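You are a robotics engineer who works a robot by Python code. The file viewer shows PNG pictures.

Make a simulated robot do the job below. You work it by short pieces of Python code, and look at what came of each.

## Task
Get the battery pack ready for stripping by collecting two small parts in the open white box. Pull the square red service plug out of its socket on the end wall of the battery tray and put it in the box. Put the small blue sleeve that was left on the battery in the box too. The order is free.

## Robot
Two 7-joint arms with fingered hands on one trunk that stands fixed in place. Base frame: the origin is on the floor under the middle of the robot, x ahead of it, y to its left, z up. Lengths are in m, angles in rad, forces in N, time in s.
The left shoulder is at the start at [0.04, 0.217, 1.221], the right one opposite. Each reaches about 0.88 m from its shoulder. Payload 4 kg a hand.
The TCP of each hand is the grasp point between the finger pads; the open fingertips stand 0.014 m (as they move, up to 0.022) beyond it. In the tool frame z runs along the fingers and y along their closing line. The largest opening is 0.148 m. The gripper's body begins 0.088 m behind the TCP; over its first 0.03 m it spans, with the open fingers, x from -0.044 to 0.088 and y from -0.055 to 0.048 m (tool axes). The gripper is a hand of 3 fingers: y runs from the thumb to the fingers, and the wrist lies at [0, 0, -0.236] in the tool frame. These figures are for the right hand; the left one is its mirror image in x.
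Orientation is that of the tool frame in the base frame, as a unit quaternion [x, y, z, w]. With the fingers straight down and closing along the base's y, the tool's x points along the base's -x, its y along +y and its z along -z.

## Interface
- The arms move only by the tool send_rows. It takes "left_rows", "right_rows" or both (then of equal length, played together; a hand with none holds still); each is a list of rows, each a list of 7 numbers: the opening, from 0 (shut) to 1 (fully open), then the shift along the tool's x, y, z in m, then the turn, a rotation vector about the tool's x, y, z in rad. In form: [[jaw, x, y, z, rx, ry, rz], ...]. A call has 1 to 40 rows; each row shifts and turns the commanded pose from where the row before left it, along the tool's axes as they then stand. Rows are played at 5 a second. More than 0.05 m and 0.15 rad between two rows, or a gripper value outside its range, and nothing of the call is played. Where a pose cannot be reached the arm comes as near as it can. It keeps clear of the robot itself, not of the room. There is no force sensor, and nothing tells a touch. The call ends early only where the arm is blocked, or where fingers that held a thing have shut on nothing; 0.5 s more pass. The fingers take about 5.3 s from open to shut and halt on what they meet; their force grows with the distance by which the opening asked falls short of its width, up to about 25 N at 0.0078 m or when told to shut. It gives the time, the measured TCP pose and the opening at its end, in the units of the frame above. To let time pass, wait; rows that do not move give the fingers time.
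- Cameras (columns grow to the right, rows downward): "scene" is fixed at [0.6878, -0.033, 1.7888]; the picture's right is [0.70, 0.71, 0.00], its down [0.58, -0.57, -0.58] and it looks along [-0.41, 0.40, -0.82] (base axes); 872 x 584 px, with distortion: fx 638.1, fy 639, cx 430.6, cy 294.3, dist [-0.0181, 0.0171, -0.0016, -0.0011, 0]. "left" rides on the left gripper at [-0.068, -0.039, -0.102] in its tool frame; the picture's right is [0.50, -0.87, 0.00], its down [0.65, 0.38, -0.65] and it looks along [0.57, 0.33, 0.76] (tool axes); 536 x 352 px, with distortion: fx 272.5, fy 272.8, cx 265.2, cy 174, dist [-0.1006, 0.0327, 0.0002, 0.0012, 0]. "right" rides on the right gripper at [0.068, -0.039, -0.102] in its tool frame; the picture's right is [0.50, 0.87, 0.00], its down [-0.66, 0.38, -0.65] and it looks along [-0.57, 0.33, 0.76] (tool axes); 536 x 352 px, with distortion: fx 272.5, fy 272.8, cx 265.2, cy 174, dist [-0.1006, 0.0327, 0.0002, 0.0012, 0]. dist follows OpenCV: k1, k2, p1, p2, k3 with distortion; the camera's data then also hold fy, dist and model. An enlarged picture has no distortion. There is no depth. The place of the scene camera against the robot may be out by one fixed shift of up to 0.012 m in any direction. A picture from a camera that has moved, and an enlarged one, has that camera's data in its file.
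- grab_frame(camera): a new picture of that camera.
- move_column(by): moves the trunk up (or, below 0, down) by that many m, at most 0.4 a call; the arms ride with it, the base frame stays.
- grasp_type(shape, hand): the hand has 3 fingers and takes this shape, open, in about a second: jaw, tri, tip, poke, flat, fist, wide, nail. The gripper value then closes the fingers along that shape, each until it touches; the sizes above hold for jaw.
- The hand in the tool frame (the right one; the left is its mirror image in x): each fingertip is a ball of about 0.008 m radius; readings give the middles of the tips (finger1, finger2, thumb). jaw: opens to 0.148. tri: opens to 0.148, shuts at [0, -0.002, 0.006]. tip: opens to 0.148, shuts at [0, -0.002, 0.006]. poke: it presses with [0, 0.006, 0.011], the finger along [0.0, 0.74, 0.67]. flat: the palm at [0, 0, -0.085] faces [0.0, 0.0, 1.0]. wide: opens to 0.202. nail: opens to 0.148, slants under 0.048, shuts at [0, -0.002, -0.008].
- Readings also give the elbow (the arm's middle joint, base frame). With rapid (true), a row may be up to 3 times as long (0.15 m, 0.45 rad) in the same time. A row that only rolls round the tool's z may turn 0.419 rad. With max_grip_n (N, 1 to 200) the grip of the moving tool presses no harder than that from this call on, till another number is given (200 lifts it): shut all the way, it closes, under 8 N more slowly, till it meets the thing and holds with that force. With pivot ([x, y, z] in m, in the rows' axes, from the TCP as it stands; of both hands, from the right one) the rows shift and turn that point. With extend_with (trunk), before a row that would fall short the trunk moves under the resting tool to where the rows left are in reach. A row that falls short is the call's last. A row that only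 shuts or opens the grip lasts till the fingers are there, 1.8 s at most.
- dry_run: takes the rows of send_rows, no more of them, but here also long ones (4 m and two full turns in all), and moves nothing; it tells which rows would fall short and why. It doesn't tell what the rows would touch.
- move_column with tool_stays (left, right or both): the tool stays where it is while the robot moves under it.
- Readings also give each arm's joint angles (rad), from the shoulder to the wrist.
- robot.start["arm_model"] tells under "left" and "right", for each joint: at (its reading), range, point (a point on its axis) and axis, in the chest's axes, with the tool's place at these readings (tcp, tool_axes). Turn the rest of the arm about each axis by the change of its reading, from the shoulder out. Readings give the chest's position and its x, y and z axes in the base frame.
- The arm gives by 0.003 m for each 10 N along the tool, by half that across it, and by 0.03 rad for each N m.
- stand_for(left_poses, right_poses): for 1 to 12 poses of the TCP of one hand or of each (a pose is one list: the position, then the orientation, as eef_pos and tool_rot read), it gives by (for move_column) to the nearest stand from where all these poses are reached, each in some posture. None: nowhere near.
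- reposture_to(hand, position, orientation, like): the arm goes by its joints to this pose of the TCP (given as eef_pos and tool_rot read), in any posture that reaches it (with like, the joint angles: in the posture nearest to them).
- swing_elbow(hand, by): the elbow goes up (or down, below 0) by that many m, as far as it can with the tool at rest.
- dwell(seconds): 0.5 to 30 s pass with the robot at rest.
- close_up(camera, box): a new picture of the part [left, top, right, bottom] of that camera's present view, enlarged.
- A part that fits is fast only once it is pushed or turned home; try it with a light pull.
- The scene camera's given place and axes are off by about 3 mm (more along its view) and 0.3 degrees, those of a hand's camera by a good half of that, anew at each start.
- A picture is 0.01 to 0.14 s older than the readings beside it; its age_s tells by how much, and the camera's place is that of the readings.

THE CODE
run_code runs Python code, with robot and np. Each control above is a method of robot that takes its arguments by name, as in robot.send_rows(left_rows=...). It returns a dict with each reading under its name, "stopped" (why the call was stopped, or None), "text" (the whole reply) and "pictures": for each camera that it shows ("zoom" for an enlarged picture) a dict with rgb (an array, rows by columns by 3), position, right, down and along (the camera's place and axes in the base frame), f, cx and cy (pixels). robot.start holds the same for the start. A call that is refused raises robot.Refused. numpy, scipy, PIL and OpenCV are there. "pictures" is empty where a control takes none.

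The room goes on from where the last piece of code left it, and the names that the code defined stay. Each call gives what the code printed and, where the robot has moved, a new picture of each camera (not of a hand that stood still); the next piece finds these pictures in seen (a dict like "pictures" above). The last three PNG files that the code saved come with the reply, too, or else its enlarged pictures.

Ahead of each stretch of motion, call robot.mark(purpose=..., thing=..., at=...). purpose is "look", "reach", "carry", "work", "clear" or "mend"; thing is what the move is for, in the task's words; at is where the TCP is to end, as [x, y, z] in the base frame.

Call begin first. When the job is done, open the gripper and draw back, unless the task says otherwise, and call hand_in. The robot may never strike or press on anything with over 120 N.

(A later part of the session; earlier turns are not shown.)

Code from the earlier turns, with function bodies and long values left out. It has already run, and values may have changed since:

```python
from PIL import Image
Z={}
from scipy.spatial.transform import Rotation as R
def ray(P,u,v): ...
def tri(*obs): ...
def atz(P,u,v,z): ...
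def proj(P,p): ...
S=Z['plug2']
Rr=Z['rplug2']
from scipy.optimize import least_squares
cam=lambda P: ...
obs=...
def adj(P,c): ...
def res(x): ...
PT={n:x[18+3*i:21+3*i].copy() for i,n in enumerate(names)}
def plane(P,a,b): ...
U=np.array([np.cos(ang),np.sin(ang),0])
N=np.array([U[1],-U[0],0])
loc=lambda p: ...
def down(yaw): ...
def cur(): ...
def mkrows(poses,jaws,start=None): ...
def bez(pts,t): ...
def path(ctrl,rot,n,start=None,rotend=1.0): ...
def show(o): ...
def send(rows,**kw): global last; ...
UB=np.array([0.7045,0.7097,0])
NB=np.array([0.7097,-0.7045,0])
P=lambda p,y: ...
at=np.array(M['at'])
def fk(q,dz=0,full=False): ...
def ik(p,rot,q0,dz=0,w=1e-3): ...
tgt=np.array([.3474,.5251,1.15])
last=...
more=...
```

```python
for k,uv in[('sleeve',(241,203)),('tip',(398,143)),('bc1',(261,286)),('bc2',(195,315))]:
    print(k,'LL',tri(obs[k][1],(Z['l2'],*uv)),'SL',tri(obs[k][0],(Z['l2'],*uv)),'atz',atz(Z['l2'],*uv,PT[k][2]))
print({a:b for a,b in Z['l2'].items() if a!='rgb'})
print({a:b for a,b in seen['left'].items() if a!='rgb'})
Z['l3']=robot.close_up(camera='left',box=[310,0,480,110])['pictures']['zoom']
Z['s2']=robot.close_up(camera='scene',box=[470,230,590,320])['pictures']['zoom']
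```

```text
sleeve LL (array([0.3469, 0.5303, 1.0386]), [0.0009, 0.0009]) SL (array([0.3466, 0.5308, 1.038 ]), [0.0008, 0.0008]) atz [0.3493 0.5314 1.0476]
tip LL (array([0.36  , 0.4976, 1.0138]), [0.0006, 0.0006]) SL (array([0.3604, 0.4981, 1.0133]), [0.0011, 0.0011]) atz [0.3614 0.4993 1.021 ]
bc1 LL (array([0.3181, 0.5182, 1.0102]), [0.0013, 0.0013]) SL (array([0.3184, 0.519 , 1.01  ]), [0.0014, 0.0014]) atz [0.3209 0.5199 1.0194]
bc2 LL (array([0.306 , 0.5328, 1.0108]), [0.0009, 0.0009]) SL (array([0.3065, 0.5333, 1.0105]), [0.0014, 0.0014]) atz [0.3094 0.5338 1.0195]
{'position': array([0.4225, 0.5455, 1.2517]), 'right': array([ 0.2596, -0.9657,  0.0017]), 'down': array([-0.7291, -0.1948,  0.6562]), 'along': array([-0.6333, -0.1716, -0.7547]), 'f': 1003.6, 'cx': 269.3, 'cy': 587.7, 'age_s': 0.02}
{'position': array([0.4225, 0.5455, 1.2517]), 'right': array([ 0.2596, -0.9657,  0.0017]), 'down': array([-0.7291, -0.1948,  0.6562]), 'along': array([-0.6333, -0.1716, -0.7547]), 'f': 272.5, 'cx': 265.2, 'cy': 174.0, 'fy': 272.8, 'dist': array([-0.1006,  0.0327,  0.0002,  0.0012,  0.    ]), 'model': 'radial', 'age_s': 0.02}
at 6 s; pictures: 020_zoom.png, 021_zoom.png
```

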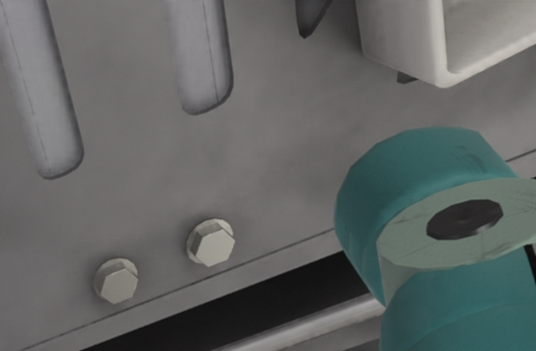

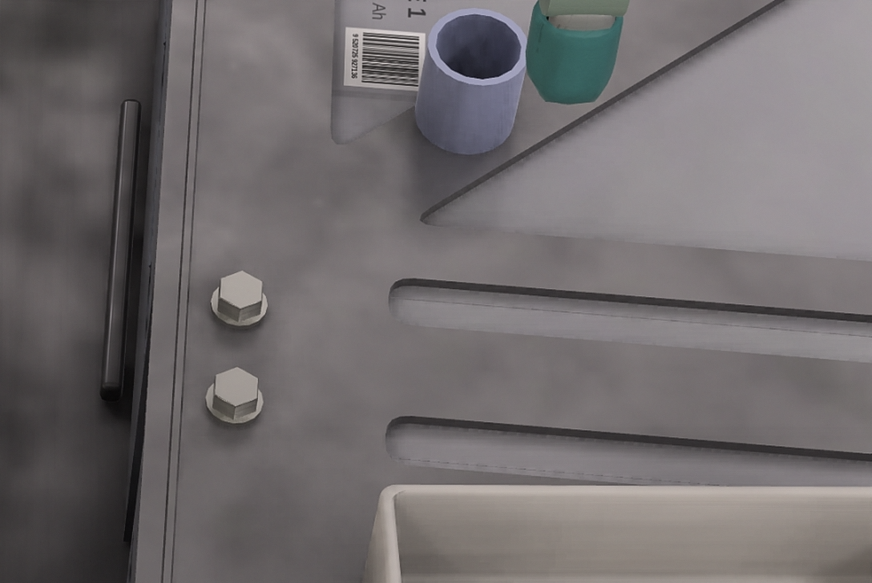

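```python
for k,uv in[('sleeve',(241,203)),('tip',(398,143)),('bc1',(261,286)),('bc2',(195,315))]:obs[k].append((Z['l2'],*uv))
obs['bolt'].append((Z['l3'],119,287))
obs['bolt2']=[(Z['s2'],236,386),(Z['l3'],215,248)]
obs['box0']=[(Z['s2'],394,494),(Z['l3'],449,73)]
def BA(skip=()):
    names=list(obs);key=lambda P:tuple(np.round(P['position'],4))
    views=sorted({key(o[0]) for n in names for o in obs[n]});nv=len(views);b=6+6*nv
    def corr(x,P):
        c=x[6+6*views.index(key(P)):][:6].copy() if key(P) in views else np.zeros(6)
        if cam(P)=='l':
            A=np.array([P['right'],P['down'],P['along']]).T;c+=np.r_[A@x[:3],A@x[3:6]]
        return c
    pre={n:[(P,)+ray(P,u,v) for P,u,v in obs[n] if not any(P is Z[s] for s in skip)] for n in names}
    rep={key(o[0]):o[0] for n in names for o in obs[n]}
    def res(x):
        out=[];C={k:corr(x,P) for k,P in rep.items()}
        for i,n in enumerate(names):
            p=x[b+3*i:b+3*i+3]
            for P,o,d in pre[n]:
                c=C[key(P)];dd=d+np.cross(c[3:],d);v=p-o-c[:3];out+=list(np.cross(v,dd)/(0.0003+0.0004*np.linalg.norm(v)))
        out+=list(x[:3]/0.002)+list(x[3:6]/0.003)
        for i,k in enumerate(views):
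            c=x[6+6*i:12+6*i];t=cam(rep[k]);s={'s':(.007,.005),'r':(.003,.006),'l':(.001,.003)}[t];out+=list(c[:3]/s[0])+list(c[3:]/s[1])
        g=lambda n:x[b+3*names.index(n):][:3]
        for a_,b_ in[('bolt','boltn'),('bolt','bolt2'),('boltn','boltf'),('bc1','bcb1'),('bc2','bcb2'),('bc1','bc3'),('bc1','bc2'),('tip','tip2'),('box1','box2'),('box0','box1'),('p1','p2'),('p2','p3'),('p3','p4')]: out.append((g(a_)[2]-g(b_)[2])/0.0007)
        return np.array(out)
    s=least_squares(res,np.concatenate([np.zeros(b)]+[tri(*obs[n])[0] for n in names]));x=s.x
    print('cost',s.cost,'mount',x[:6])
    for i,k in enumerate(views):print(np.array(k),x[6+6*i:12+6*i])
    return {n:x[b+3*i:b+3*i+3] for i,n in enumerate(names)},(lambda P:adj(P,corr(x,P)))
for sk in[(),('r1',)]:
    PT,fix=BA(sk)
    for n in PT:print(n,PT[n])
```

```text
cost 8.806812951057745 mount [ 0.0001  0.0008  0.0007 -0.0006 -0.0007 -0.0012]
[ 0.3159 -0.0301  1.3622] [-0.0009 -0.0005 -0.0003 -0.0007 -0.0021  0.0008]
[0.3408 0.3212 1.454 ] [-0.      0.0005  0.0002  0.0022 -0.0001 -0.0008]
[0.4225 0.5455 1.2517] [ 0.0001 -0.0004 -0.0002 -0.0005 -0.0006  0.0012]
[ 0.6878 -0.033   1.7888] [-0.0002 -0.0005  0.0023  0.0017  0.0019  0.0006]
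sleeve [0.3466 0.5303 1.0432]
bolt [0.3469 0.4474 1.0251]
tip [0.3597 0.4982 1.0179]
bc1 [0.3184 0.5184 1.0151]
bc2 [0.3064 0.5328 1.0153]
bc3 [0.3331 0.5312 1.015 ]
boltn [0.4935 0.2697 1.0251]
boltf [0.6547 0.4026 1.0251]
tip2 [0.608  0.3939 1.0178]
bcb1 [0.4653 0.3411 1.0151]
bcb2 [0.4538 0.3554 1.0156]
box1 [0.4967 0.3346 1.0537]
box2 [0.5837 0.4231 1.0534]
p1 [0.6058 0.2216 0.9545]
p2 [0.5839 0.248  0.9544]
p3 [0.6227 0.2804 0.9539]
p4 [0.6452 0.2531 0.9536]
bolt2 [0.3648 0.4259 1.0252]
box0 [0.4202 0.4117 1.0538]
cost 8.494163151847394 mount [ 0.      0.0007  0.0007 -0.0008 -0.0007 -0.0011]
[ 0.3159 -0.0301  1.3622] [-0.0009 -0.0006 -0.0003 -0.0005 -0.002   0.0011]
[0.3408 0.3212 1.454 ] [-0.      0.0005  0.0001  0.0022  0.     -0.0007]
[0.4225 0.5455 1.2517] [ 0.0001 -0.0004 -0.0002 -0.0005 -0.0005  0.0011]
[ 0.6878 -0.033   1.7888] [-0.0004 -0.0002  0.0023  0.0015  0.0017  0.0007]
sleeve [0.3466 0.5303 1.0431]
bolt [0.3468 0.4474 1.0252]
tip [0.3597 0.4982 1.018 ]
bc1 [0.3183 0.5184 1.0151]
bc2 [0.3064 0.5328 1.0153]
bc3 [0.333  0.5312 1.0151]
boltn [0.4934 0.2698 1.0251]
boltf [0.6546 0.4027 1.0252]
tip2 [0.6079 0.394  1.0178]
bcb1 [0.4652 0.3411 1.0152]
bcb2 [0.4537 0.3555 1.0156]
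box1 [0.4966 0.3347 1.0537]
box2 [0.5836 0.4232 1.0535]
p1 [0.6057 0.2216 0.9545]
p2 [0.5838 0.2481 0.9544]
p3 [0.6226 0.2805 0.9539]
p4 [0.6451 0.2532 0.9537]
bolt2 [0.3647 0.426  1.0253]
box0 [0.4201 0.4118 1.0538]
at 6 s; pictures: none, as the robot has not moved
```

```python
robot.mark(purpose='reach',thing='small blue sleeve',at=[0.3466,0.5303,1.043])
ps=path([[.3466,.5303,1.10],[.3466,.5303,1.043]],down(45),17)
send(mkrows(ps,np.maximum(0.29,np.linspace(1,0.2,18)[1:])))
Z['l4']=robot.close_up(camera='left',box=[170,90,360,230])['pictures']['zoom']
Z['s4']=robot.close_up(camera='scene',box=[460,170,620,280])['pictures']['zoom']
```

```text
stopped None
clock 9.8
left_eef_pos [0.3454, 0.5281, 1.0434]
left_tool_rot [-0.382, 0.924, 0.0, -0.001]
left_gripper_width 0.0414
left_fingertips [[-0.0247, 0.0134, 0.0059], [0.0244, 0.0136, 0.0056], [0.0002, -0.0288, 0.0064]]
left_joint angles [2.192, 1.56, -1.997, 1.866, -2.276, 2.187, -1.241]
left_elbow [0.0731, 0.5822, 1.2315]
chest position [0.0041, 0.0024, 1.2209]
at 10 s; pictures: scene, left, 023_zoom.png, 024_zoom.png
```

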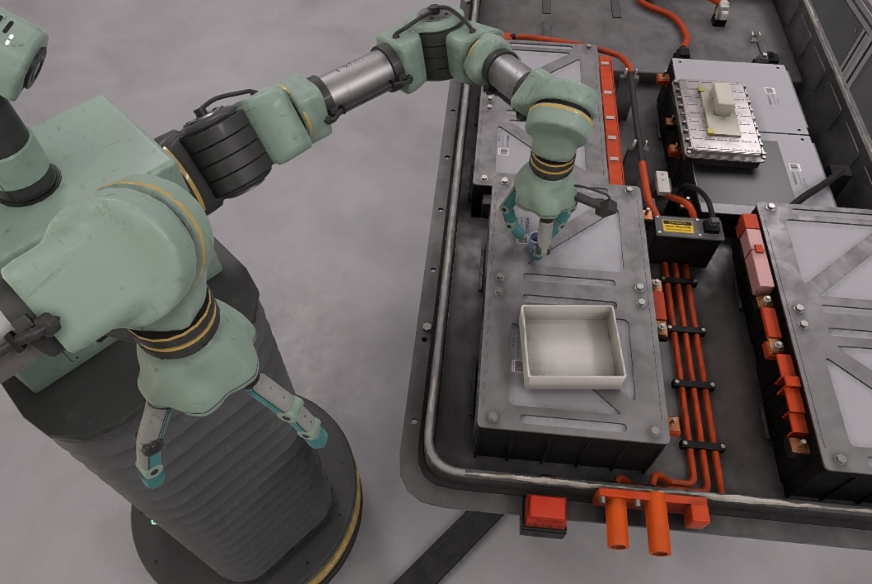

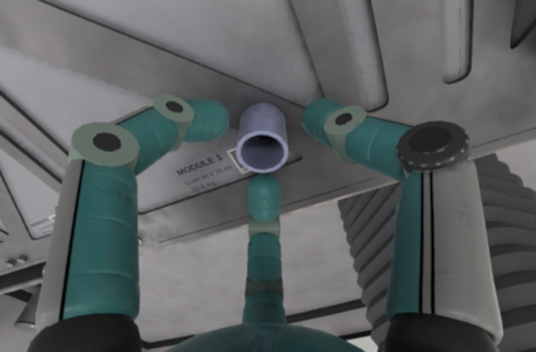

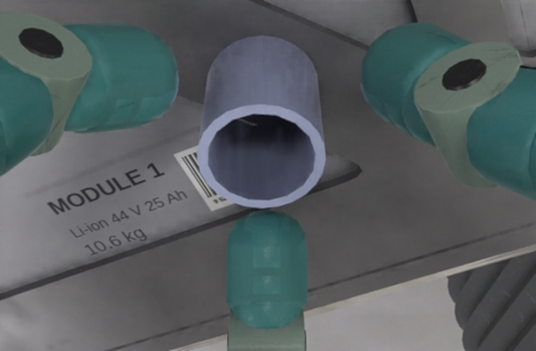

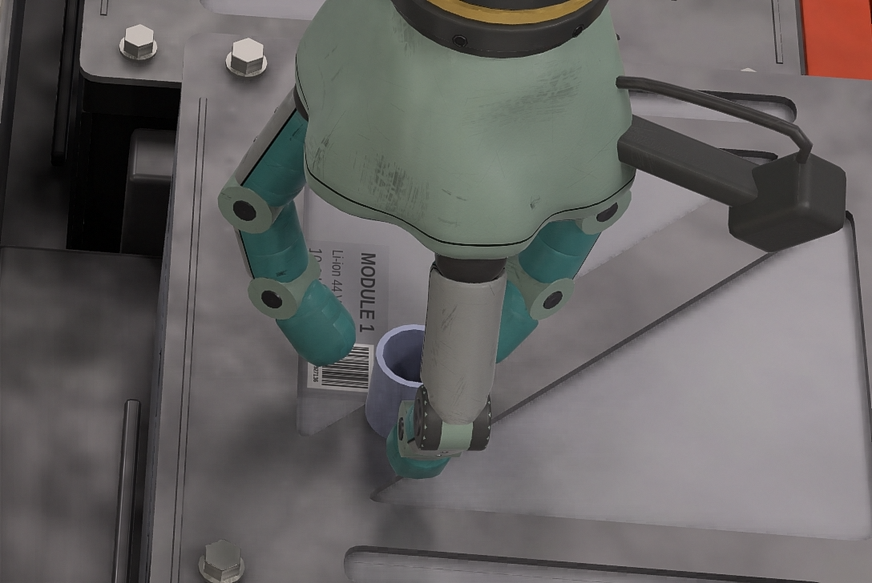

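```python
obs['sleeve'].append((Z['l4'],261.5,156));obs['bc2'].append((Z['l4'],211,211))
obs['bc4']=[(Z['l4'],174,153),(Z['l2'],156,244),(Z['sleeve'],352,219),(Z['lsleeve'],255,209)]
print(tri((Z['l4'],261.5,156),(Z['l2'],241,203)),tri((Z['l4'],174,153),(Z['l2'],156,244)))
PT,fix=BA(('r1',))
for n in PT:print(n,PT[n])
for z in(1.038,1.041,1.044):print(atz(Z['l4'],261.5,156,z),np.linalg.norm(atz(Z['l4'],198,156,z)-atz(Z['l4'],325.5,156,z)))
```

```text
(array([0.347 , 0.5306, 1.0411]), [0.0004, 0.0004]) (array([0.3212, 0.5461, 1.0114]), [0.0004, 0.0004])
cost 9.235716953732362 mount [-0.0001  0.0007  0.0006 -0.0006 -0.0007 -0.0013]
[ 0.3159 -0.0301  1.3622] [-0.0008 -0.0006 -0.0004 -0.0007 -0.0021  0.0008]
[0.3408 0.3212 1.454 ] [ 0.      0.0005  0.0002  0.0022  0.     -0.0008]
[0.421  0.549  1.1448] [-0.0002  0.      0.0002 -0.0001  0.0004  0.0002]
[0.4225 0.5455 1.2517] [ 0.0003 -0.0004 -0.0004 -0.0003 -0.001   0.001 ]
[ 0.6878 -0.033   1.7888] [-0.0005 -0.0002  0.0024  0.0012  0.0013  0.0002]
sleeve [0.347  0.5305 1.0428]
bolt [0.3471 0.4476 1.0248]
tip [0.36   0.4985 1.0175]
bc1 [0.3186 0.5187 1.0146]
bc2 [0.3066 0.5332 1.0148]
bc3 [0.3332 0.5315 1.0146]
boltn [0.4937 0.2698 1.0247]
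boltf [0.655  0.4028 1.0247]
tip2 [0.6083 0.3941 1.0174]
bcb1 [0.4655 0.3413 1.0147]
bcb2 [0.454  0.3557 1.0151]
box1 [0.4969 0.3348 1.0533]
box2 [0.584  0.4234 1.0531]
p1 [0.606  0.2216 0.9541]
p2 [0.5841 0.2481 0.9539]
p3 [0.6229 0.2805 0.9535]
p4 [0.6455 0.2532 0.9532]
bolt2 [0.365  0.4261 1.0249]
box0 [0.4205 0.4119 1.0535]
bc4 [0.322  0.5459 1.0143]
[0.345  0.5296 1.038 ] 0.025141265533920678
[0.3471 0.5302 1.041 ] 0.02443505020993406
[0.3492 0.5307 1.044 ] 0.023728834885947625
at 10 s; pictures: none, as the robot has not moved
```

```python
robot.mark(purpose='reach',thing='small blue sleeve',at=[0.3468,0.5303,1.035])
ps=path([[.3468,.5303,1.035]],down(45),3)
rows=mkrows(ps,[0.28,0.26,0.23])+[[0.0,0,0,0,0,0,0]]
send(rows,max_grip_n=8)
```

```text
stopped None
clock 12.0
left_eef_pos [0.3473, 0.5318, 1.0351]
left_tool_rot [-0.382, 0.924, 0.0, -0.001]
left_gripper_width 0.0208
left_fingertips [[-0.0151, 0.0089, 0.0065], [0.0141, 0.0089, 0.0057], [0.0001, -0.0178, 0.0059]]
left_joint angles [2.173, 1.56, -2.005, 1.857, -2.26, 2.145, -1.227]
left_elbow [0.0748, 0.5825, 1.2295]
chest position [0.0042, 0.0025, 1.2209]
at 12 s; pictures: scene, left
```

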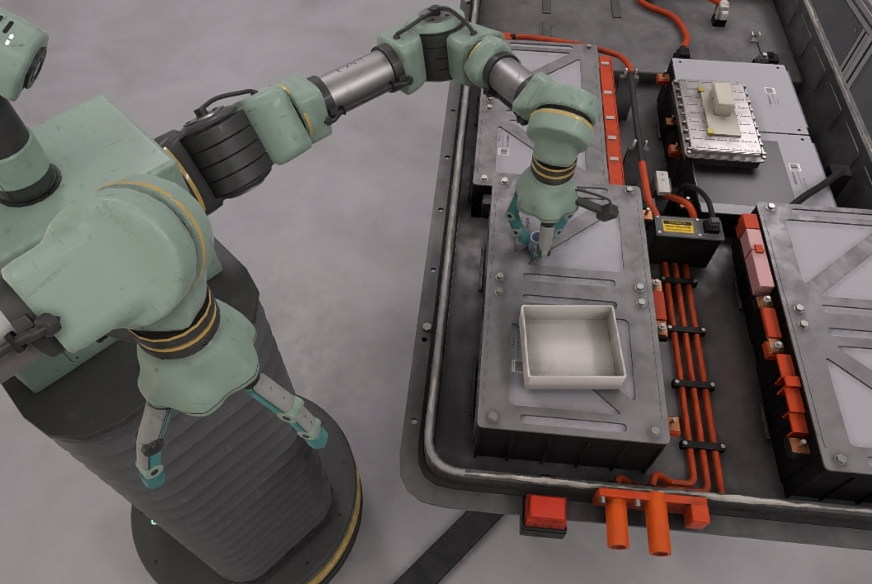

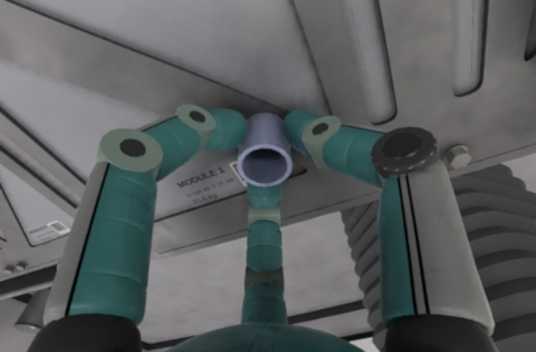

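```python
TC={'position':np.array([-0.068,-0.039,-0.102]),'right':np.array([.5,-.866,0]),'down':np.array([.655,.379,-.653]),'along':np.array([.566,.326,.757]),'f':272.5,'fy':272.8,'cx':265.2,'cy':174.,'dist':np.array([-0.1006,0.0327,0.0002,0.0012,0])}
def onthumb(u,v,off):
    o,d=ray(TC,u,v);return o+d*(-off-o[0])/d[0]
for nm,k1,k2 in[('w.021',(404,148),(320,128)),('w.041',(432,139),(344,118)),('w.148',(480,136),(460,69))]:
    print(nm,onthumb(*k1,.010),onthumb(*k2,.009))
zb=1.0533
c=np.array([atz(fix(Z['box']),*uv,zb) for uv in[(221,110),(587,112),(641,398),(246,397)]]);BC=c.mean(0);BC[2]=0;print(c,BC)
for z in(1.015,1.018,1.021,1.024):print(z,(atz(fix(Z['box']),400,165,z)-BC)@NB,(atz(fix(Z['box']),430,452,z)-BC)@NB)
print('rim',(atz(fix(Z['box']),400,111,zb)-BC)@NB,(atz(fix(Z['box']),440,403,zb)-BC)@NB)
```

```text
w.021 [-0.01   -0.0514 -0.0396] [-0.009  -0.0298 -0.0099]
w.041 [-0.01   -0.0589 -0.0405] [-0.009  -0.0396 -0.0106]
w.148 [-0.01   -0.0685 -0.0461] [-0.009  -0.0811 -0.0128]
[[0.4201 0.412  1.0533]
 [0.5075 0.4998 1.0533]
 [0.5845 0.4228 1.0533]
 [0.4971 0.3344 1.0533]] [0.5023 0.4173 0.    ]
1.015 -0.05769833189682969 0.05413596068999007
1.018 -0.05574124369256993 0.055660814093933884
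1.021 -0.05378415548831039 0.05718566749787746
1.024 -0.05182706728405062 0.058710520901821266
rim -0.05453719664880726 0.056493598570484506
at 12 s; pictures: none, as the robot has not moved
```

```python
def fingerpts(rs_):
    out=[]
    for r,dv in zip(rs_,[(-.866,.5),(.866,.5),(0,-1)]):
        k2=np.interp(r,[.0178,.0288,.082],[.030,.0396,.082]);k1=np.interp(r,[.0178,.0288,.05,.082],[.0514,.059,.068,.069])
        ch=np.array([[r,.006],[k2,-.0105],[k1,-.040]])
        seg=np.r_[np.linspace(ch[0],ch[1],8),np.linspace(ch[1],ch[2],14)]
        out.append(np.c_[seg[:,0]*dv[0],seg[:,0]*dv[1],seg[:,1]])
    return np.vstack(out)
def boxclear(p,rot,rs_,rad=.0095):
    q=rot.apply(fingerpts(rs_))+p;u=(q-BC)@UB;n=(q-BC)@NB
    d=np.minimum(.062-abs(u),.0545-abs(n));h=q[:,2]-1.0533
    dist=np.where(h>0,np.hypot(np.maximum(d,0),h),d)
    return dist.min()-rad,q[:,2].min()-rad-1.0195
def lean(yaw,deg,toward):
    a=np.cross([0,0,1],toward);return R.from_rotvec(a/np.linalg.norm(a)*np.radians(deg))*down(yaw)
for tilt in(0,8):
  for yaw in(-30,-15,0,15,30):
    print(tilt,yaw,[round(boxclear(BC+UB*u+NB*n+[0,0,1.0385+tilt*.0002],lean(yaw,tilt,np.array([0,1,0])),[.024]*3)[0]*1000,1) for u,n in[(-.012,.005),(-.016,.008),(-.02,.004),(-.02,.01),(-.024,.006),(-.024,.012)]])
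```

```text
0 -30 [np.float64(1.3), np.float64(-2.0), np.float64(-5.4), np.float64(-5.4), np.float64(-8.7), np.float64(-8.7)]
0 -15 [np.float64(4.9), np.float64(1.5), np.float64(-1.9), np.float64(-1.9), np.float64(-5.4), np.float64(-5.4)]
0 0 [np.float64(9.2), np.float64(7.4), np.float64(3.8), np.float64(3.8), np.float64(0.2), np.float64(0.2)]
0 15 [np.float64(4.6), np.float64(2.0), np.float64(5.4), np.float64(0.3), np.float64(3.7), np.float64(-1.4)]
0 30 [np.float64(1.0), np.float64(-1.6), np.float64(1.8), np.float64(-3.2), np.float64(0.1), np.float64(-4.9)]
8 -30 [np.float64(4.8), np.float64(2.7), np.float64(-0.8), np.float64(-0.8), np.float64(-4.3), np.float64(-4.3)]
8 -15 [np.float64(4.2), np.float64(6.4), np.float64(2.7), np.float64(2.7), np.float64(-0.9), np.float64(-0.9)]
8 0 [np.float64(6.2), np.float64(8.5), np.float64(5.4), np.float64(8.4), np.float64(4.5), np.float64(4.5)]
8 15 [np.float64(9.7), np.float64(6.9), np.float64(9.9), np.float64(5.1), np.float64(8.8), np.float64(3.3)]
8 30 [np.float64(5.9), np.float64(3.2), np.float64(6.4), np.float64(1.5), np.float64(2.6), np.float64(-0.3)]
at 12 s; pictures: none, as the robot has not moved
```

```python
SP=BC+UB*-.020+NB*.006
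p0,_=cur()
ps=path([p0+[0,0,.10],SP+[0,0,1.15],SP+[0,0,1.075]],down(8),14,rotend=0.9)
print(np.array([p for p,_ in ps]))
rows=mkrows(ps,[0]*14)
t=robot.dry_run(left_rows=rows)['text'];print(t)
if 'every row' in t:
    robot.mark(purpose='carry',thing='small blue sleeve',at=list(map(float,SP+[0,0,1.038])))
    send(rows)
    Z['l5']=robot.close_up(camera='left',box=[60,0,476,270])['pictures']['zoom']
    Z['s5']=robot.close_up(camera='scene',box=[470,260,680,400])['pictures']['zoom']
```

```text
[[0.3476 0.5315 1.0435]
 [0.3497 0.5296 1.0564]
 [0.355  0.5247 1.072 ]
 [0.3646 0.516  1.0878]
 [0.3781 0.5036 1.1016]
 [0.3944 0.4886 1.1121]
 [0.4124 0.4721 1.119 ]
 [0.431  0.4551 1.1221]
 [0.4491 0.4386 1.1213]
 [0.4656 0.4234 1.1166]
 [0.4792 0.411  1.1076]
 [0.4881 0.4028 1.0955]
 [0.4918 0.3994 1.0833]
 [0.4924 0.3989 1.075 ]]
every row is in reach
left fingertips at the last pose, as now bent (base frame): [[0.507, 0.41, 1.069], [0.478, 0.406, 1.069], [0.496, 0.381, 1.069]]
stopped None
clock 15.4
left_eef_pos [0.492, 0.3992, 1.0762]
left_tool_rot [-0.071, 0.997, 0.0, 0.001]
left_gripper_width 0.0206
left_fingertips [[-0.0149, 0.0102, 0.0049], [0.0137, 0.0078, 0.0058], [0.0001, -0.0178, 0.0059]]
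left_joint angles [2.002, 1.038, -1.904, 1.623, -1.997, 1.95, -1.51]
left_elbow [0.2351, 0.5152, 1.3017]
chest position [0.0059, 0.0015, 1.2205]
at 15 s; pictures: scene, left, 030_zoom.png, 031_zoom.png
```

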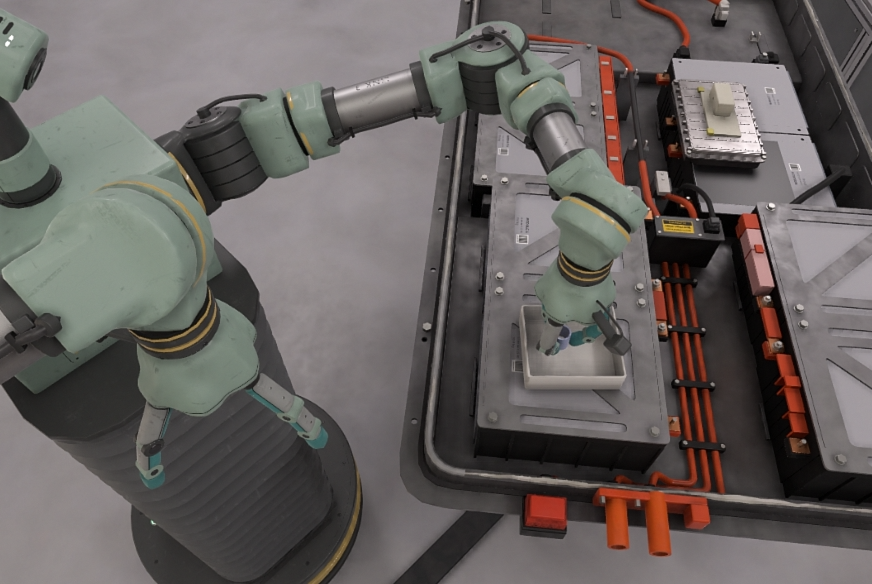

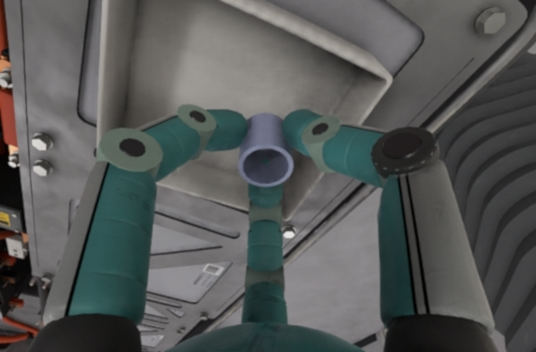

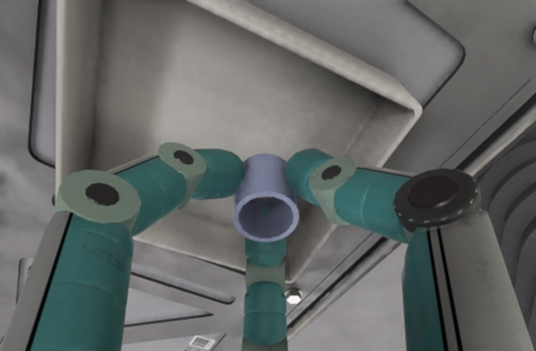

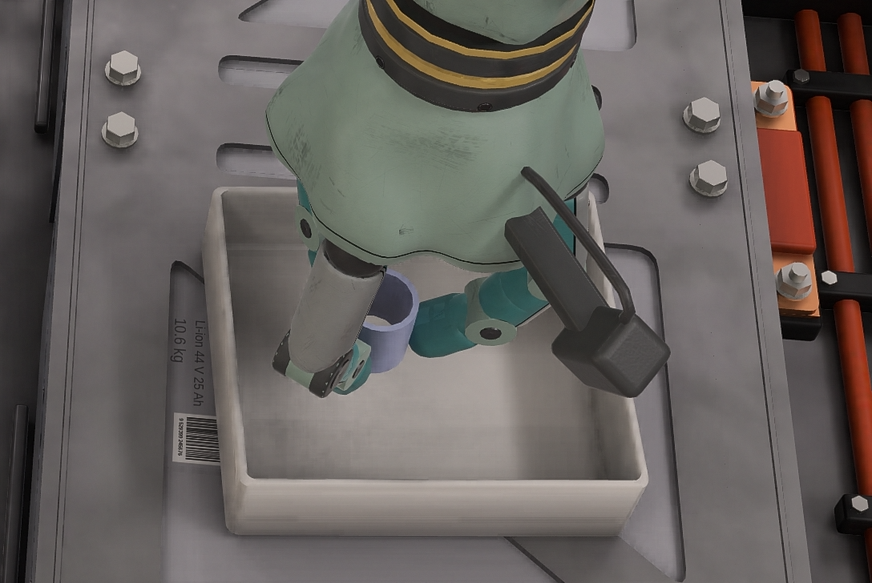

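```python
print(proj(Z['l5'],PT['box1']),proj(Z['l5'],PT['box0']),proj(seen['left'],PT['boltn']))
print(tri((Z['l5'],412,111),(fix(Z['box']),246,397)),tri((seen['left'],494,23),(fix(Z['s1']),236,125)))
for z in(1.015,1.018,1.021):print(z,(atz(Z['l5'],98,90,z)-BC)@UB,(atz(Z['l5'],345,153,z)-BC)@UB)
print(boxclear(SP+[0,0,1.038],down(8),[.024]*3))
```

```text
[410.625  111.0343] [287.4345 279.1413] [488.5117  23.3923]
(array([0.497 , 0.3344, 1.0536]), [0.0002, 0.0002]) (array([0.4943, 0.2692, 1.0279]), [0.0, 0.0])
1.015 0.062407559875166364 -0.06608271630472012
1.018 0.061411976386957834 -0.06471344808409621
1.021 0.06041639289874939 -0.0633441798634725
(np.float64(0.006035006358487666), np.float64(0.0029999999999998916))
at 15 s; pictures: none, as the robot has not moved
```

```python
robot.mark(purpose='carry',thing='small blue sleeve',at=list(map(float,SP+[0,0,1.0383])))
ps=path([SP+[0,0,1.0388]],down(8),6)
send(mkrows(ps,[0]*6))
robot.mark(purpose='clear',thing='small blue sleeve',at=list(map(float,SP+[0,0,1.0383])))
send([[0.225,0,0,0,0,0,0]])
```

```text
stopped None
clock 16.9
left_eef_pos [0.4942, 0.399, 1.0391]
left_tool_rot [-0.072, 0.997, 0.0, 0.001]
left_gripper_width 0.0206
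left_fingertips [[-0.0149, 0.0102, 0.0049], [0.0137, 0.0078, 0.0058], [0.0001, -0.0178, 0.0059]]
left_joint angles [1.915, 1.051, -1.892, 1.644, -2.002, 1.861, -1.456]
left_elbow [0.2353, 0.5181, 1.2833]
chest position [0.0058, 0.0015, 1.2205]
stopped None
clock 18.0
left_eef_pos [0.4941, 0.399, 1.0388]
left_tool_rot [-0.072, 0.997, 0.0, 0.001]
left_gripper_width 0.0328
left_fingertips [[-0.0212, 0.0115, 0.006], [0.0207, 0.011, 0.0057], [0.0, -0.0241, 0.0052]]
left_joint angles [1.913, 1.052, -1.892, 1.644, -2.0, 1.859, -1.454]
left_elbow [0.2355, 0.5184, 1.284]
chest position [0.0058, 0.0014, 1.2205]
at 18 s; pictures: scene, left
```

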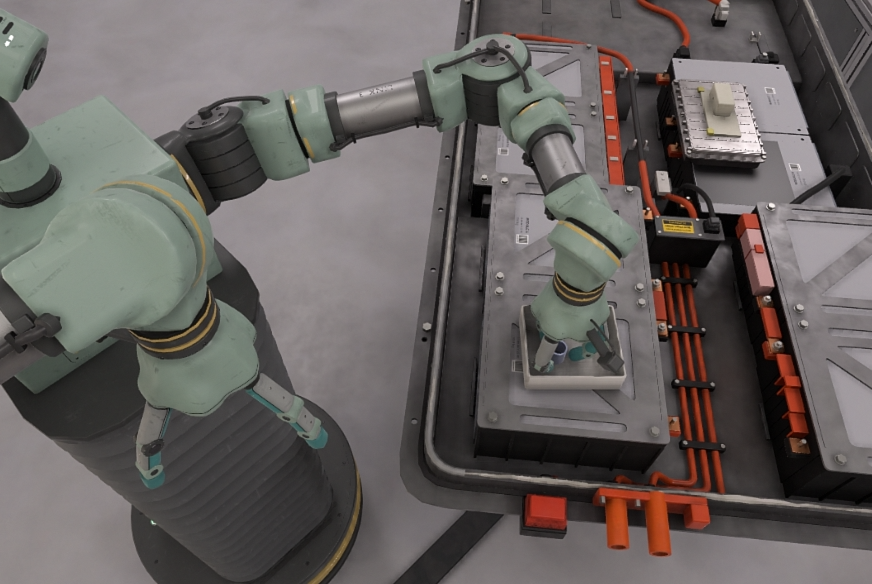

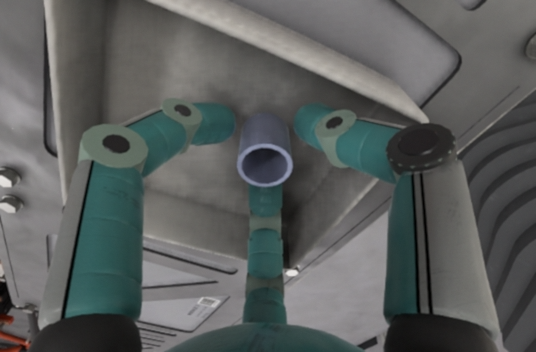

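```python
pc=np.mean([PT[k] for k in('p1','p2','p3','p4')],0);print(pc)
G=pc+N*0.012;G[2]=0
p0,r0=cur()
up=[(p0+[0,0,dz],r0) for dz in(.006,.018,.034)]
st=up[-1]
T=np.linspace(0,1,300);C=np.array([bez([st[0],st[0]+[0,0,.07],G+[0,0,1.17],G+[0,0,1.005]],t) for t in T]);L=np.r_[0,np.cumsum(np.linalg.norm(np.diff(C,axis=0),axis=1))]
n=13;dv=(r0.inv()*down(39.4)).as_rotvec();ps=[]
for i in range(1,n+1):
    s=i/n;e=(s**3-2*s*s+s)*0.9+(-2*s**3+3*s*s)+(s**3-s*s)*0.3
    ps.append((np.array([np.interp(e*L[-1],L,C[:,k]) for k in range(3)]),r0*R.from_rotvec(dv*min(1,e/.9))))
jaws=[.225]*3+list(np.minimum(.527,np.linspace(.225,.6,n+1)[1:]))
for (p,r),j in zip(up+ps,jaws):print(p,round(j,2),round((p-pc)@N,3))
rows=mkrows(up+ps,jaws)
t=robot.dry_run(left_rows=rows+[[.527,0,0,.06,0,0,0]])['text'];print(t)
if 'every row' in t:
    robot.mark(purpose='reach',thing='square red service plug',at=list(map(float,G+[0,0,1.005])))
    send(rows)
    Z['l6']=robot.close_up(camera='left',box=[130,10,400,190])['pictures']['zoom']
    Z['s6']=robot.close_up(camera='scene',box=[470,430,700,584])['pictures']['zoom']
```

```text
[0.6146 0.2509 0.9537]
[0.4941 0.399  1.0448] 0.23 -0.191
[0.4941 0.399  1.0568] 0.23 -0.191
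[0.4941 0.399  1.0728] 0.23 -0.191
[0.4983 0.3938 1.094 ] 0.25 -0.184
[0.5098 0.3797 1.111 ] 0.28 -0.166
[0.5253 0.3607 1.1221] 0.31 -0.142
[0.5428 0.3392 1.1273] 0.34 -0.114
[0.5609 0.3169 1.1265] 0.37 -0.085
[0.5785 0.2953 1.1195] 0.4 -0.057
[0.594  0.2763 1.1063] 0.43 -0.033
[0.6062 0.2614 1.088 ] 0.46 -0.014
[0.6143 0.2513 1.0673] 0.48 -0.001
[0.619  0.2456 1.0468] 0.51 0.007
[0.6213 0.2428 1.0288] 0.53 0.01
[0.6221 0.2418 1.0146] 0.53 0.012
[0.6223 0.2416 1.005 ] 0.53 0.012
every row is in reach
left fingertips at the last pose, as now bent (base frame): [[0.63, 0.264, 0.938], [0.597, 0.237, 0.938], [0.637, 0.222, 0.938]]
stopped None
clock 22.0
left_eef_pos [0.6205, 0.2405, 1.0042]
left_tool_rot [-0.334, 0.943, 0.002, -0.001]
left_gripper_width 0.0772
left_fingertips [[-0.0413, 0.0229, 0.0061], [0.041, 0.0228, 0.0058], [-0.0008, -0.0471, 0.0067]]
left_joint angles [1.696, 0.52, -1.756, 1.14, -1.997, 1.82, -0.855]
left_elbow [0.3693, 0.3737, 1.2559]
chest position [0.0047, 0.002, 1.2203]
at 22 s; pictures: scene, left, 038_zoom.png, 039_zoom.png
```

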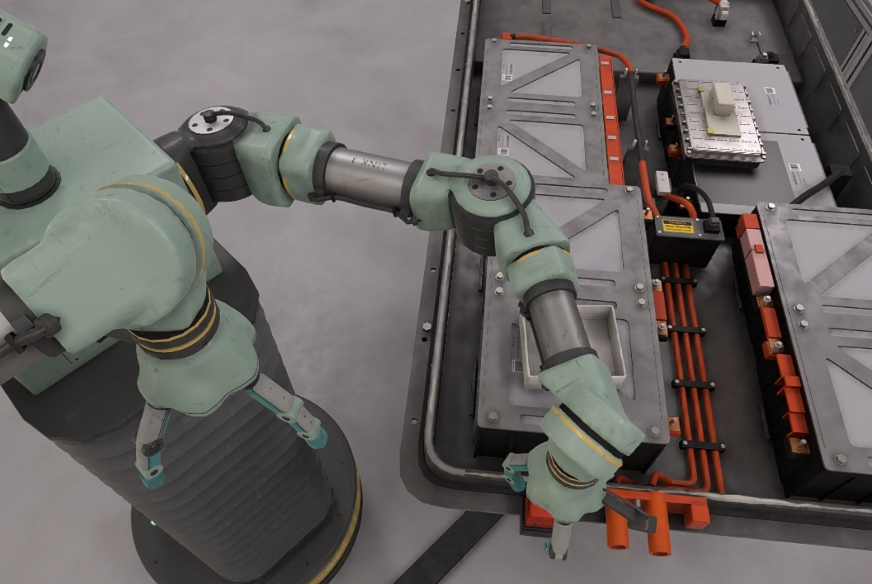

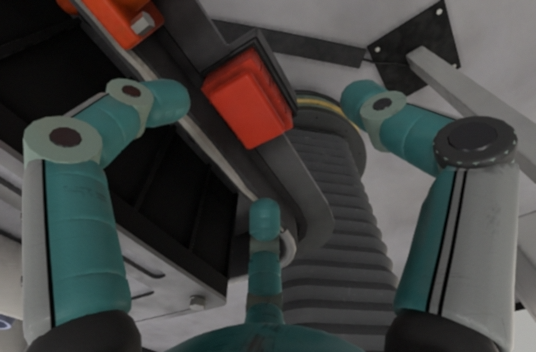

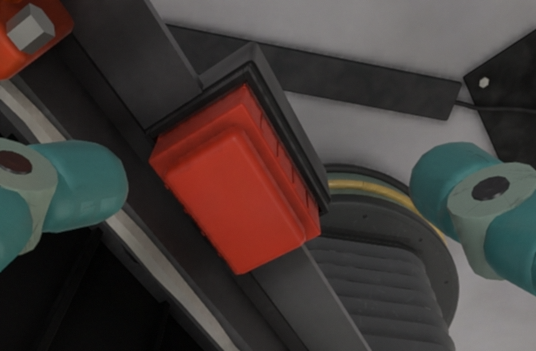

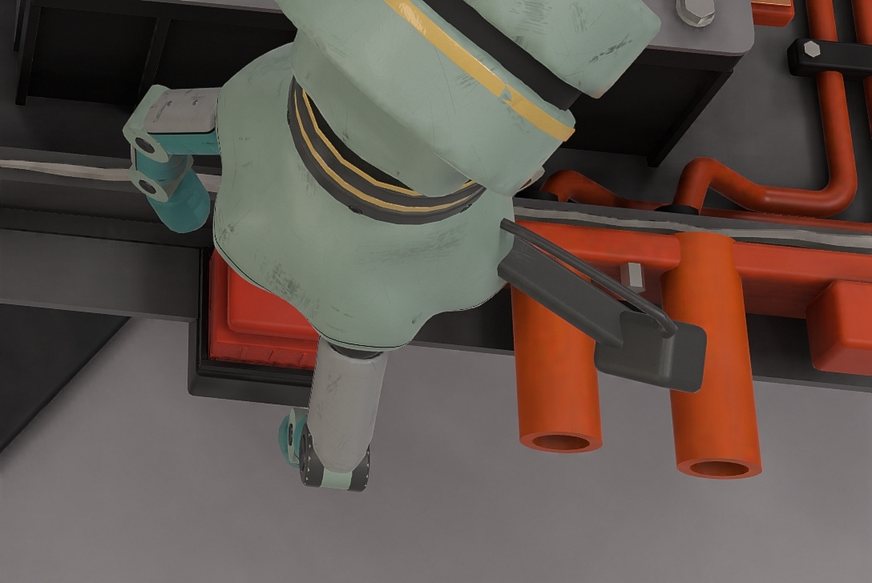

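```python
Z['l7']=robot.close_up(camera='left',box=[170,25,330,155])['pictures']['zoom']
Z['l8']=robot.close_up(camera='left',box=[50,0,230,110])['pictures']['zoom']
for k in('p1','p2','p3','p4'):print(k,proj(Z['l7'],PT[k]))
```

```text
p1 [378.1378 284.6372]
p2 [262.783  340.5197]
p3 [140.3315 183.4458]
p4 [272.686  101.6377]
at 22 s; pictures: 041_zoom.png, 042_zoom.png
```

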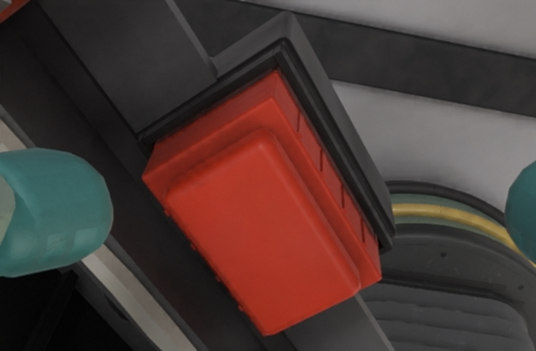

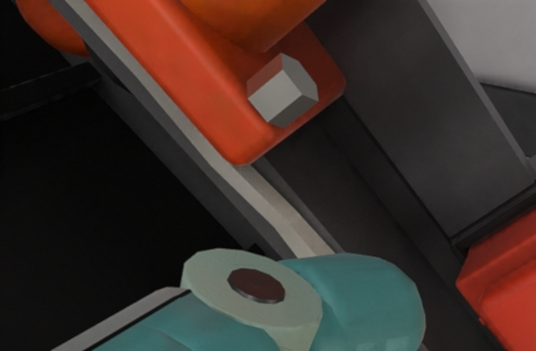

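```python
obs['p1'].append((Z['l7'],382,279));obs['p3'].append((Z['l7'],141,178));obs['p4'].append((Z['l7'],273,98))
obs['rim4']=[(Z['l7'],279,63),(S,626,432)]
obs['base4']=[(Z['l7'],277,69),(S,622,427)]
obs['conn']=[(Z['l8'],243,165),(Z['plug'],634,164)]
obs['stud']=[(Z['l8'],300,80),(Z['plug'],654,252)]
PT,fix=BA(('r1',))
pc=np.mean([PT[k] for k in('p1','p2','p3','p4')],0);print(pc)
for k in('p1','p2','p3','p4','rim4','base4','conn','stud','boltn'):print(k,loc(PT[k]))
print('tcp',loc(cur()[0]))
print('raw',[loc(atz(Z['l7'],*uv,pc[2])) for uv in[(382,279),(141,178),(273,98)]])
print('rim outer',loc(tri((fix(Z['l7']),283,38),(fix(S),648,447))[0]))
n1,c1=plane(fix(Z['plug']),(0,110),(620,177));n2,c2=plane(fix(Z['l7']),(110,236),(212,351))
print('wall outer',loc(np.linalg.solve(np.array([n1,n2,U]),[c1,c2,U@pc])))
n2,c2=plane(fix(Rr),(346,0),(362,351));print('wall outer',loc(np.linalg.solve(np.array([n1,n2,U]),[c1,c2,U@pc])))
print('conn outer top',loc(atz(fix(Z['l8']),280,130,PT['conn'][2])))
print('tube end',loc(tri((fix(Z['plug']),745,507),(fix(Z['rplug']),194,203))[0]))
```

```text
cost 11.638521201264588 mount [-0.0001  0.0007  0.0004 -0.0009 -0.001  -0.0008]
[ 0.3159 -0.0301  1.3622] [-0.0007 -0.001  -0.0008 -0.0005 -0.0017  0.0013]
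[0.3408 0.3212 1.454 ] [-0.      0.0004  0.0002  0.002   0.0003 -0.0006]
[0.421  0.549  1.1448] [-0.0001  0.      0.0001 -0.0001  0.0002  0.0003]
[0.4225 0.5455 1.2517] [ 0.0002 -0.0004 -0.0005 -0.0002 -0.0009  0.001 ]
[ 0.6878 -0.033   1.7888] [-0.0005 -0.0005  0.0023  0.0013  0.0013  0.0002]
[0.6955 0.2531 1.1055] [ 0.0001  0.0001  0.0002  0.0002  0.0002 -0.0007]
[0.6146 0.2509 0.9532]
p1 [-0.0253  0.0174  0.9536]
p2 [-0.0254 -0.0172  0.9535]
p3 [ 0.0254 -0.0178  0.953 ]
p4 [0.0252 0.0175 0.9528]
rim4 [0.0262 0.0185 0.9336]
base4 [0.0255 0.0176 0.9342]
conn [ 0.0651 -0.0285  0.9698]
stud [ 0.0691 -0.0097  0.9704]
boltn [-0.0814 -0.0914  1.0243]
tcp [-0.002   0.0118  1.0042]
raw [array([-0.0247,  0.0185,  0.9532]), array([ 0.0262, -0.0167,  0.9532]), array([0.0259, 0.0183, 0.9532])]
rim outer [0.0296 0.0208 0.9327]
wall outer [ 0.     -0.0302  0.9584]
wall outer [ 0.     -0.0309  0.9563]
conn outer top [ 0.0656 -0.0185  0.9698]
tube end [0.0896 0.039  0.9544]
at 22 s; pictures: none, as the robot has not moved
```

```python
G=pc+N*0.012+U*0.0002;G[2]=0
robot.mark(purpose='reach',thing='square red service plug',at=list(map(float,G+[0,0,0.9495])))
ps=path([G+[0,0,.985],G+[0,0,.9495]],down(39.5),7)
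send(mkrows(ps,[.51,.5,.49,.49,.49,.49,.49]))
print(loc(cur()[0]))
Z['l9']=robot.close_up(camera='left',box=[110,40,420,250])['pictures']['zoom']
```

```text
stopped None
clock 23.7
left_eef_pos [0.6217, 0.2406, 0.9504]
left_tool_rot [-0.339, 0.941, -0.002, 0.0]
left_gripper_width 0.0727
left_fingertips [[-0.0391, 0.0224, 0.0059], [0.039, 0.0217, 0.0061], [-0.0001, -0.0444, 0.0066]]
left_joint angles [1.593, 0.518, -1.742, 1.124, -2.009, 1.717, -0.806]
left_elbow [0.3709, 0.3706, 1.2246]
chest position [0.0048, 0.0021, 1.2203]
[-0.001   0.0124  0.9504]
at 24 s; pictures: scene, left, 044_zoom.png
```

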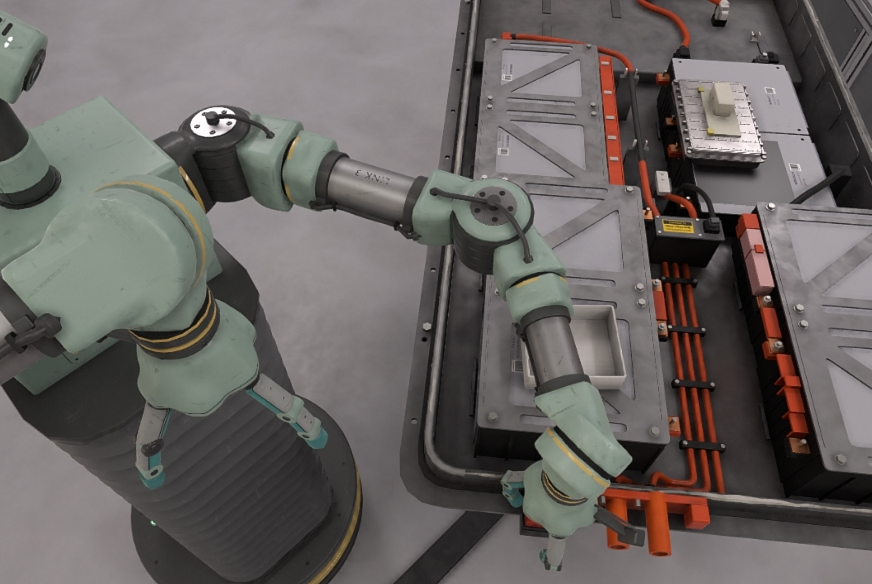

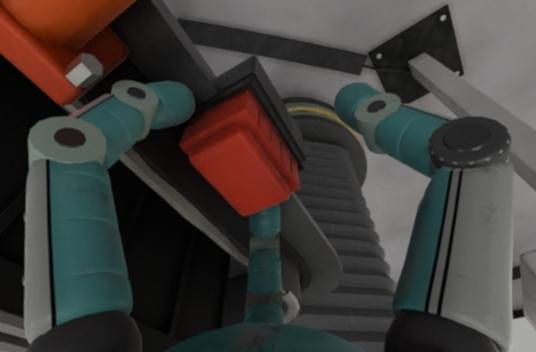

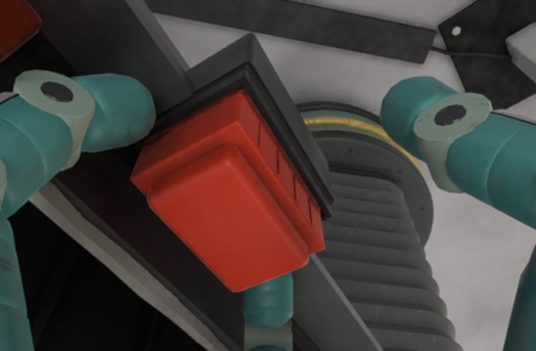

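```python
print([loc(atz(fix(Z['l9']),*uv,pc[2])) for uv in[(326,249),(130,178),(238,122)]])
robot.mark(purpose='reach',thing='square red service plug',at=list(map(float,G+[0,0,0.9495])))
send([[0.44,-0.0006,0.0005,0.001,0,0,0],[0,0,0,0,0,0,0]]+[[0,0,0,0,0,0,0]]*3,max_grip_n=25)
Z['l10']=robot.close_up(camera='left',box=[110,40,420,250])['pictures']['zoom']
```

```text
[array([-0.0243,  0.0188,  0.9532]), array([ 0.0271, -0.0163,  0.9532]), array([0.0265, 0.0184, 0.9532])]
stopped None
clock 27.3
left_eef_pos [0.6246, 0.2429, 0.947]
left_tool_rot [-0.338, 0.941, -0.001, 0.0]
left_gripper_width 0.0344
left_fingertips [[-0.0297, 0.0167, 0.0051], [0.0333, 0.0168, 0.0055], [-0.0002, -0.0103, 0.0038]]
left_joint angles [1.592, 0.515, -1.744, 1.115, -2.009, 1.717, -0.812]
left_elbow [0.3744, 0.3699, 1.2227]
chest position [0.0052, 0.0016, 1.2203]
at 27 s; pictures: scene, left, 047_zoom.png
```

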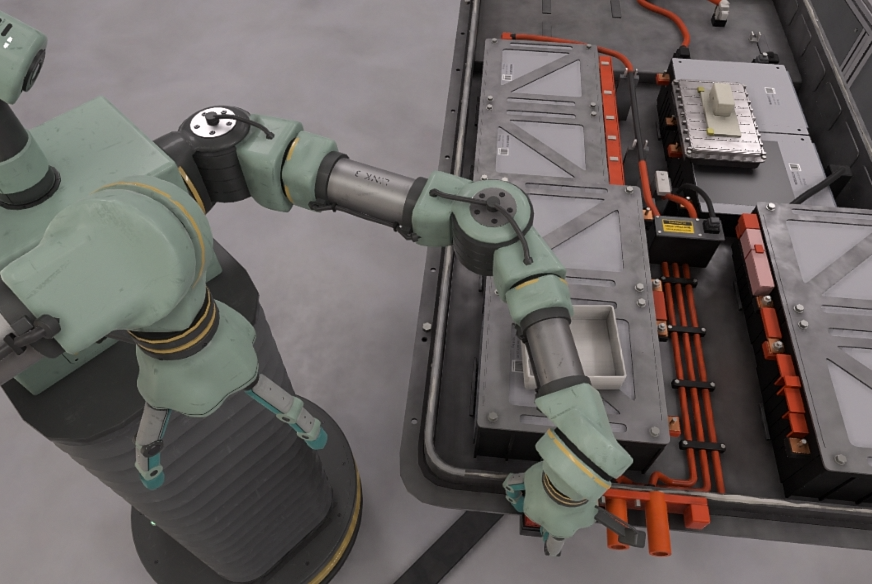

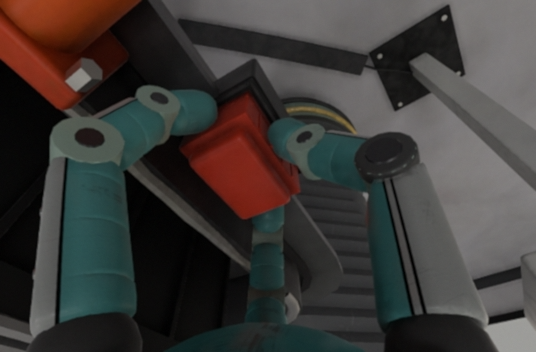

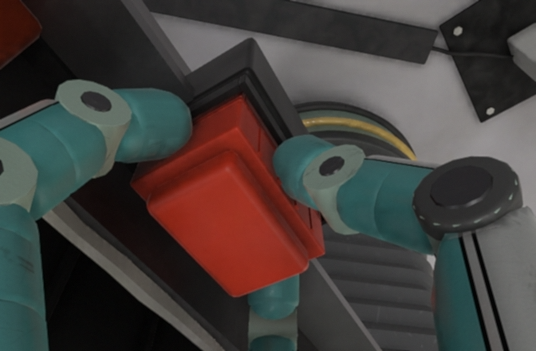

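```python
robot.mark(purpose='work',thing='square red service plug',at=list(map(float,cur()[0]+[0,0,0.03])))
send([[0,0,0,-dz,0,0,0] for dz in(.002,.003,.003,.004,.004,.004,.005,.005)])
Z['l11']=robot.close_up(camera='left',box=[110,40,420,250])['pictures']['zoom']
Z['r11']=robot.close_up(camera='right',box=[265,150,365,230])['pictures']['zoom']
```

```text
stopped None
clock 29.5
left_eef_pos [0.6236, 0.2428, 0.9795]
left_tool_rot [-0.339, 0.941, -0.003, 0.0]
left_gripper_width 0.033
left_fingertips [[-0.0287, 0.0146, 0.0049], [0.0322, 0.0159, 0.0047], [0.0002, -0.0078, 0.0029]]
left_joint angles [1.648, 0.52, -1.751, 1.124, -1.995, 1.766, -0.833]
left_elbow [0.3694, 0.3728, 1.2416]
chest position [0.0043, 0.0022, 1.2203]
at 29 s; pictures: scene, left, 050_zoom.png, 051_zoom.png
```

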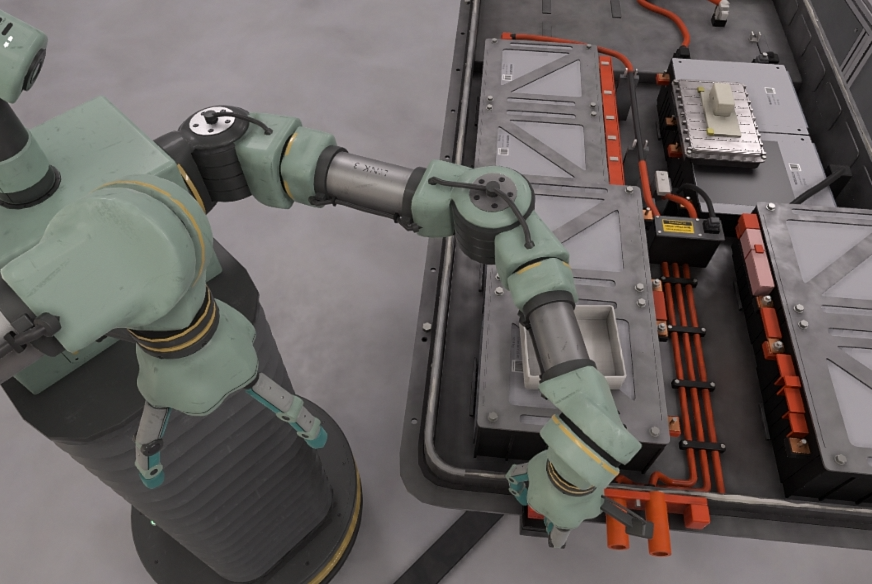

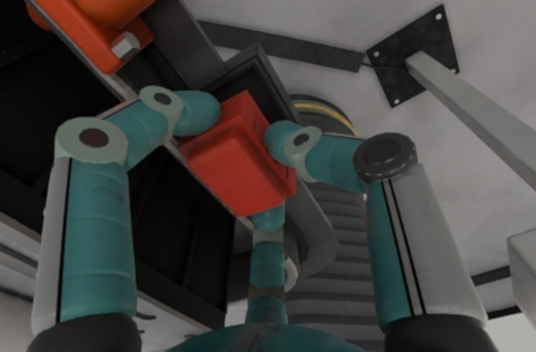

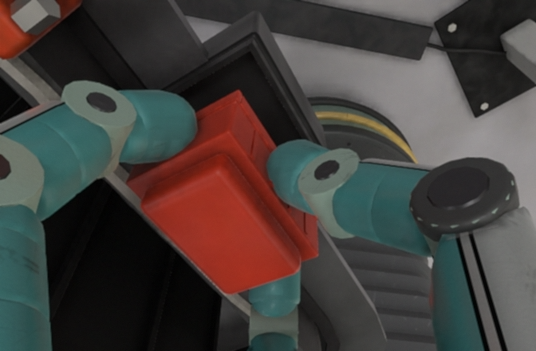

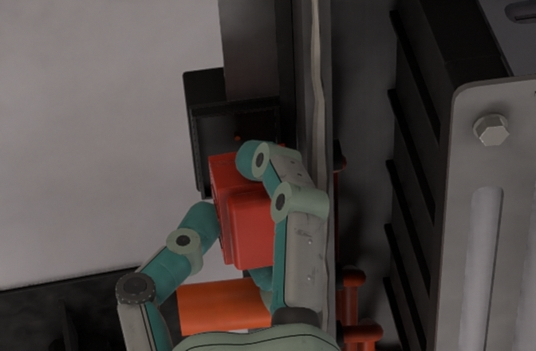

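```python
Z['r12']=robot.close_up(camera='right',box=[282,165,342,210])['pictures']['zoom']
a=Z['r12']['rgb'].astype(float);Image.fromarray((255*(a/255)**0.55).astype(np.uint8)).resize((1072,702),Image.LANCZOS).save('b.png')
L11=fix(Z['l11'])
top=[atz(L11,*uv,.9835) for uv in[(319,255),(126,182),(229,131)]];print([loc(t) for t in top])
for z in(.965,.96,.955,.95):print(z,loc(atz(L11,239,90,z)),loc(atz(fix(Z['r11']),208,156,z)))
print(loc(tri((L11,319,255),(fix(Z['r11']),215,190))[0]))
```

```text
[array([-0.0238,  0.0146,  0.9835]), array([ 0.028 , -0.0189,  0.9835]), array([0.0269, 0.014 , 0.9835])]
0.965 [0.0284 0.0168 0.965 ] [-0.0319  0.0148  0.965 ]
0.96 [0.0267 0.0154 0.96  ] [-0.0271  0.0147  0.96  ]
0.955 [0.0249 0.0141 0.955 ] [-0.0223  0.0146  0.955 ]
0.95 [0.0232 0.0127 0.95  ] [-0.0176  0.0144  0.95  ]
[-0.0258  0.0138  0.9814]
at 29 s; pictures: b.png
```

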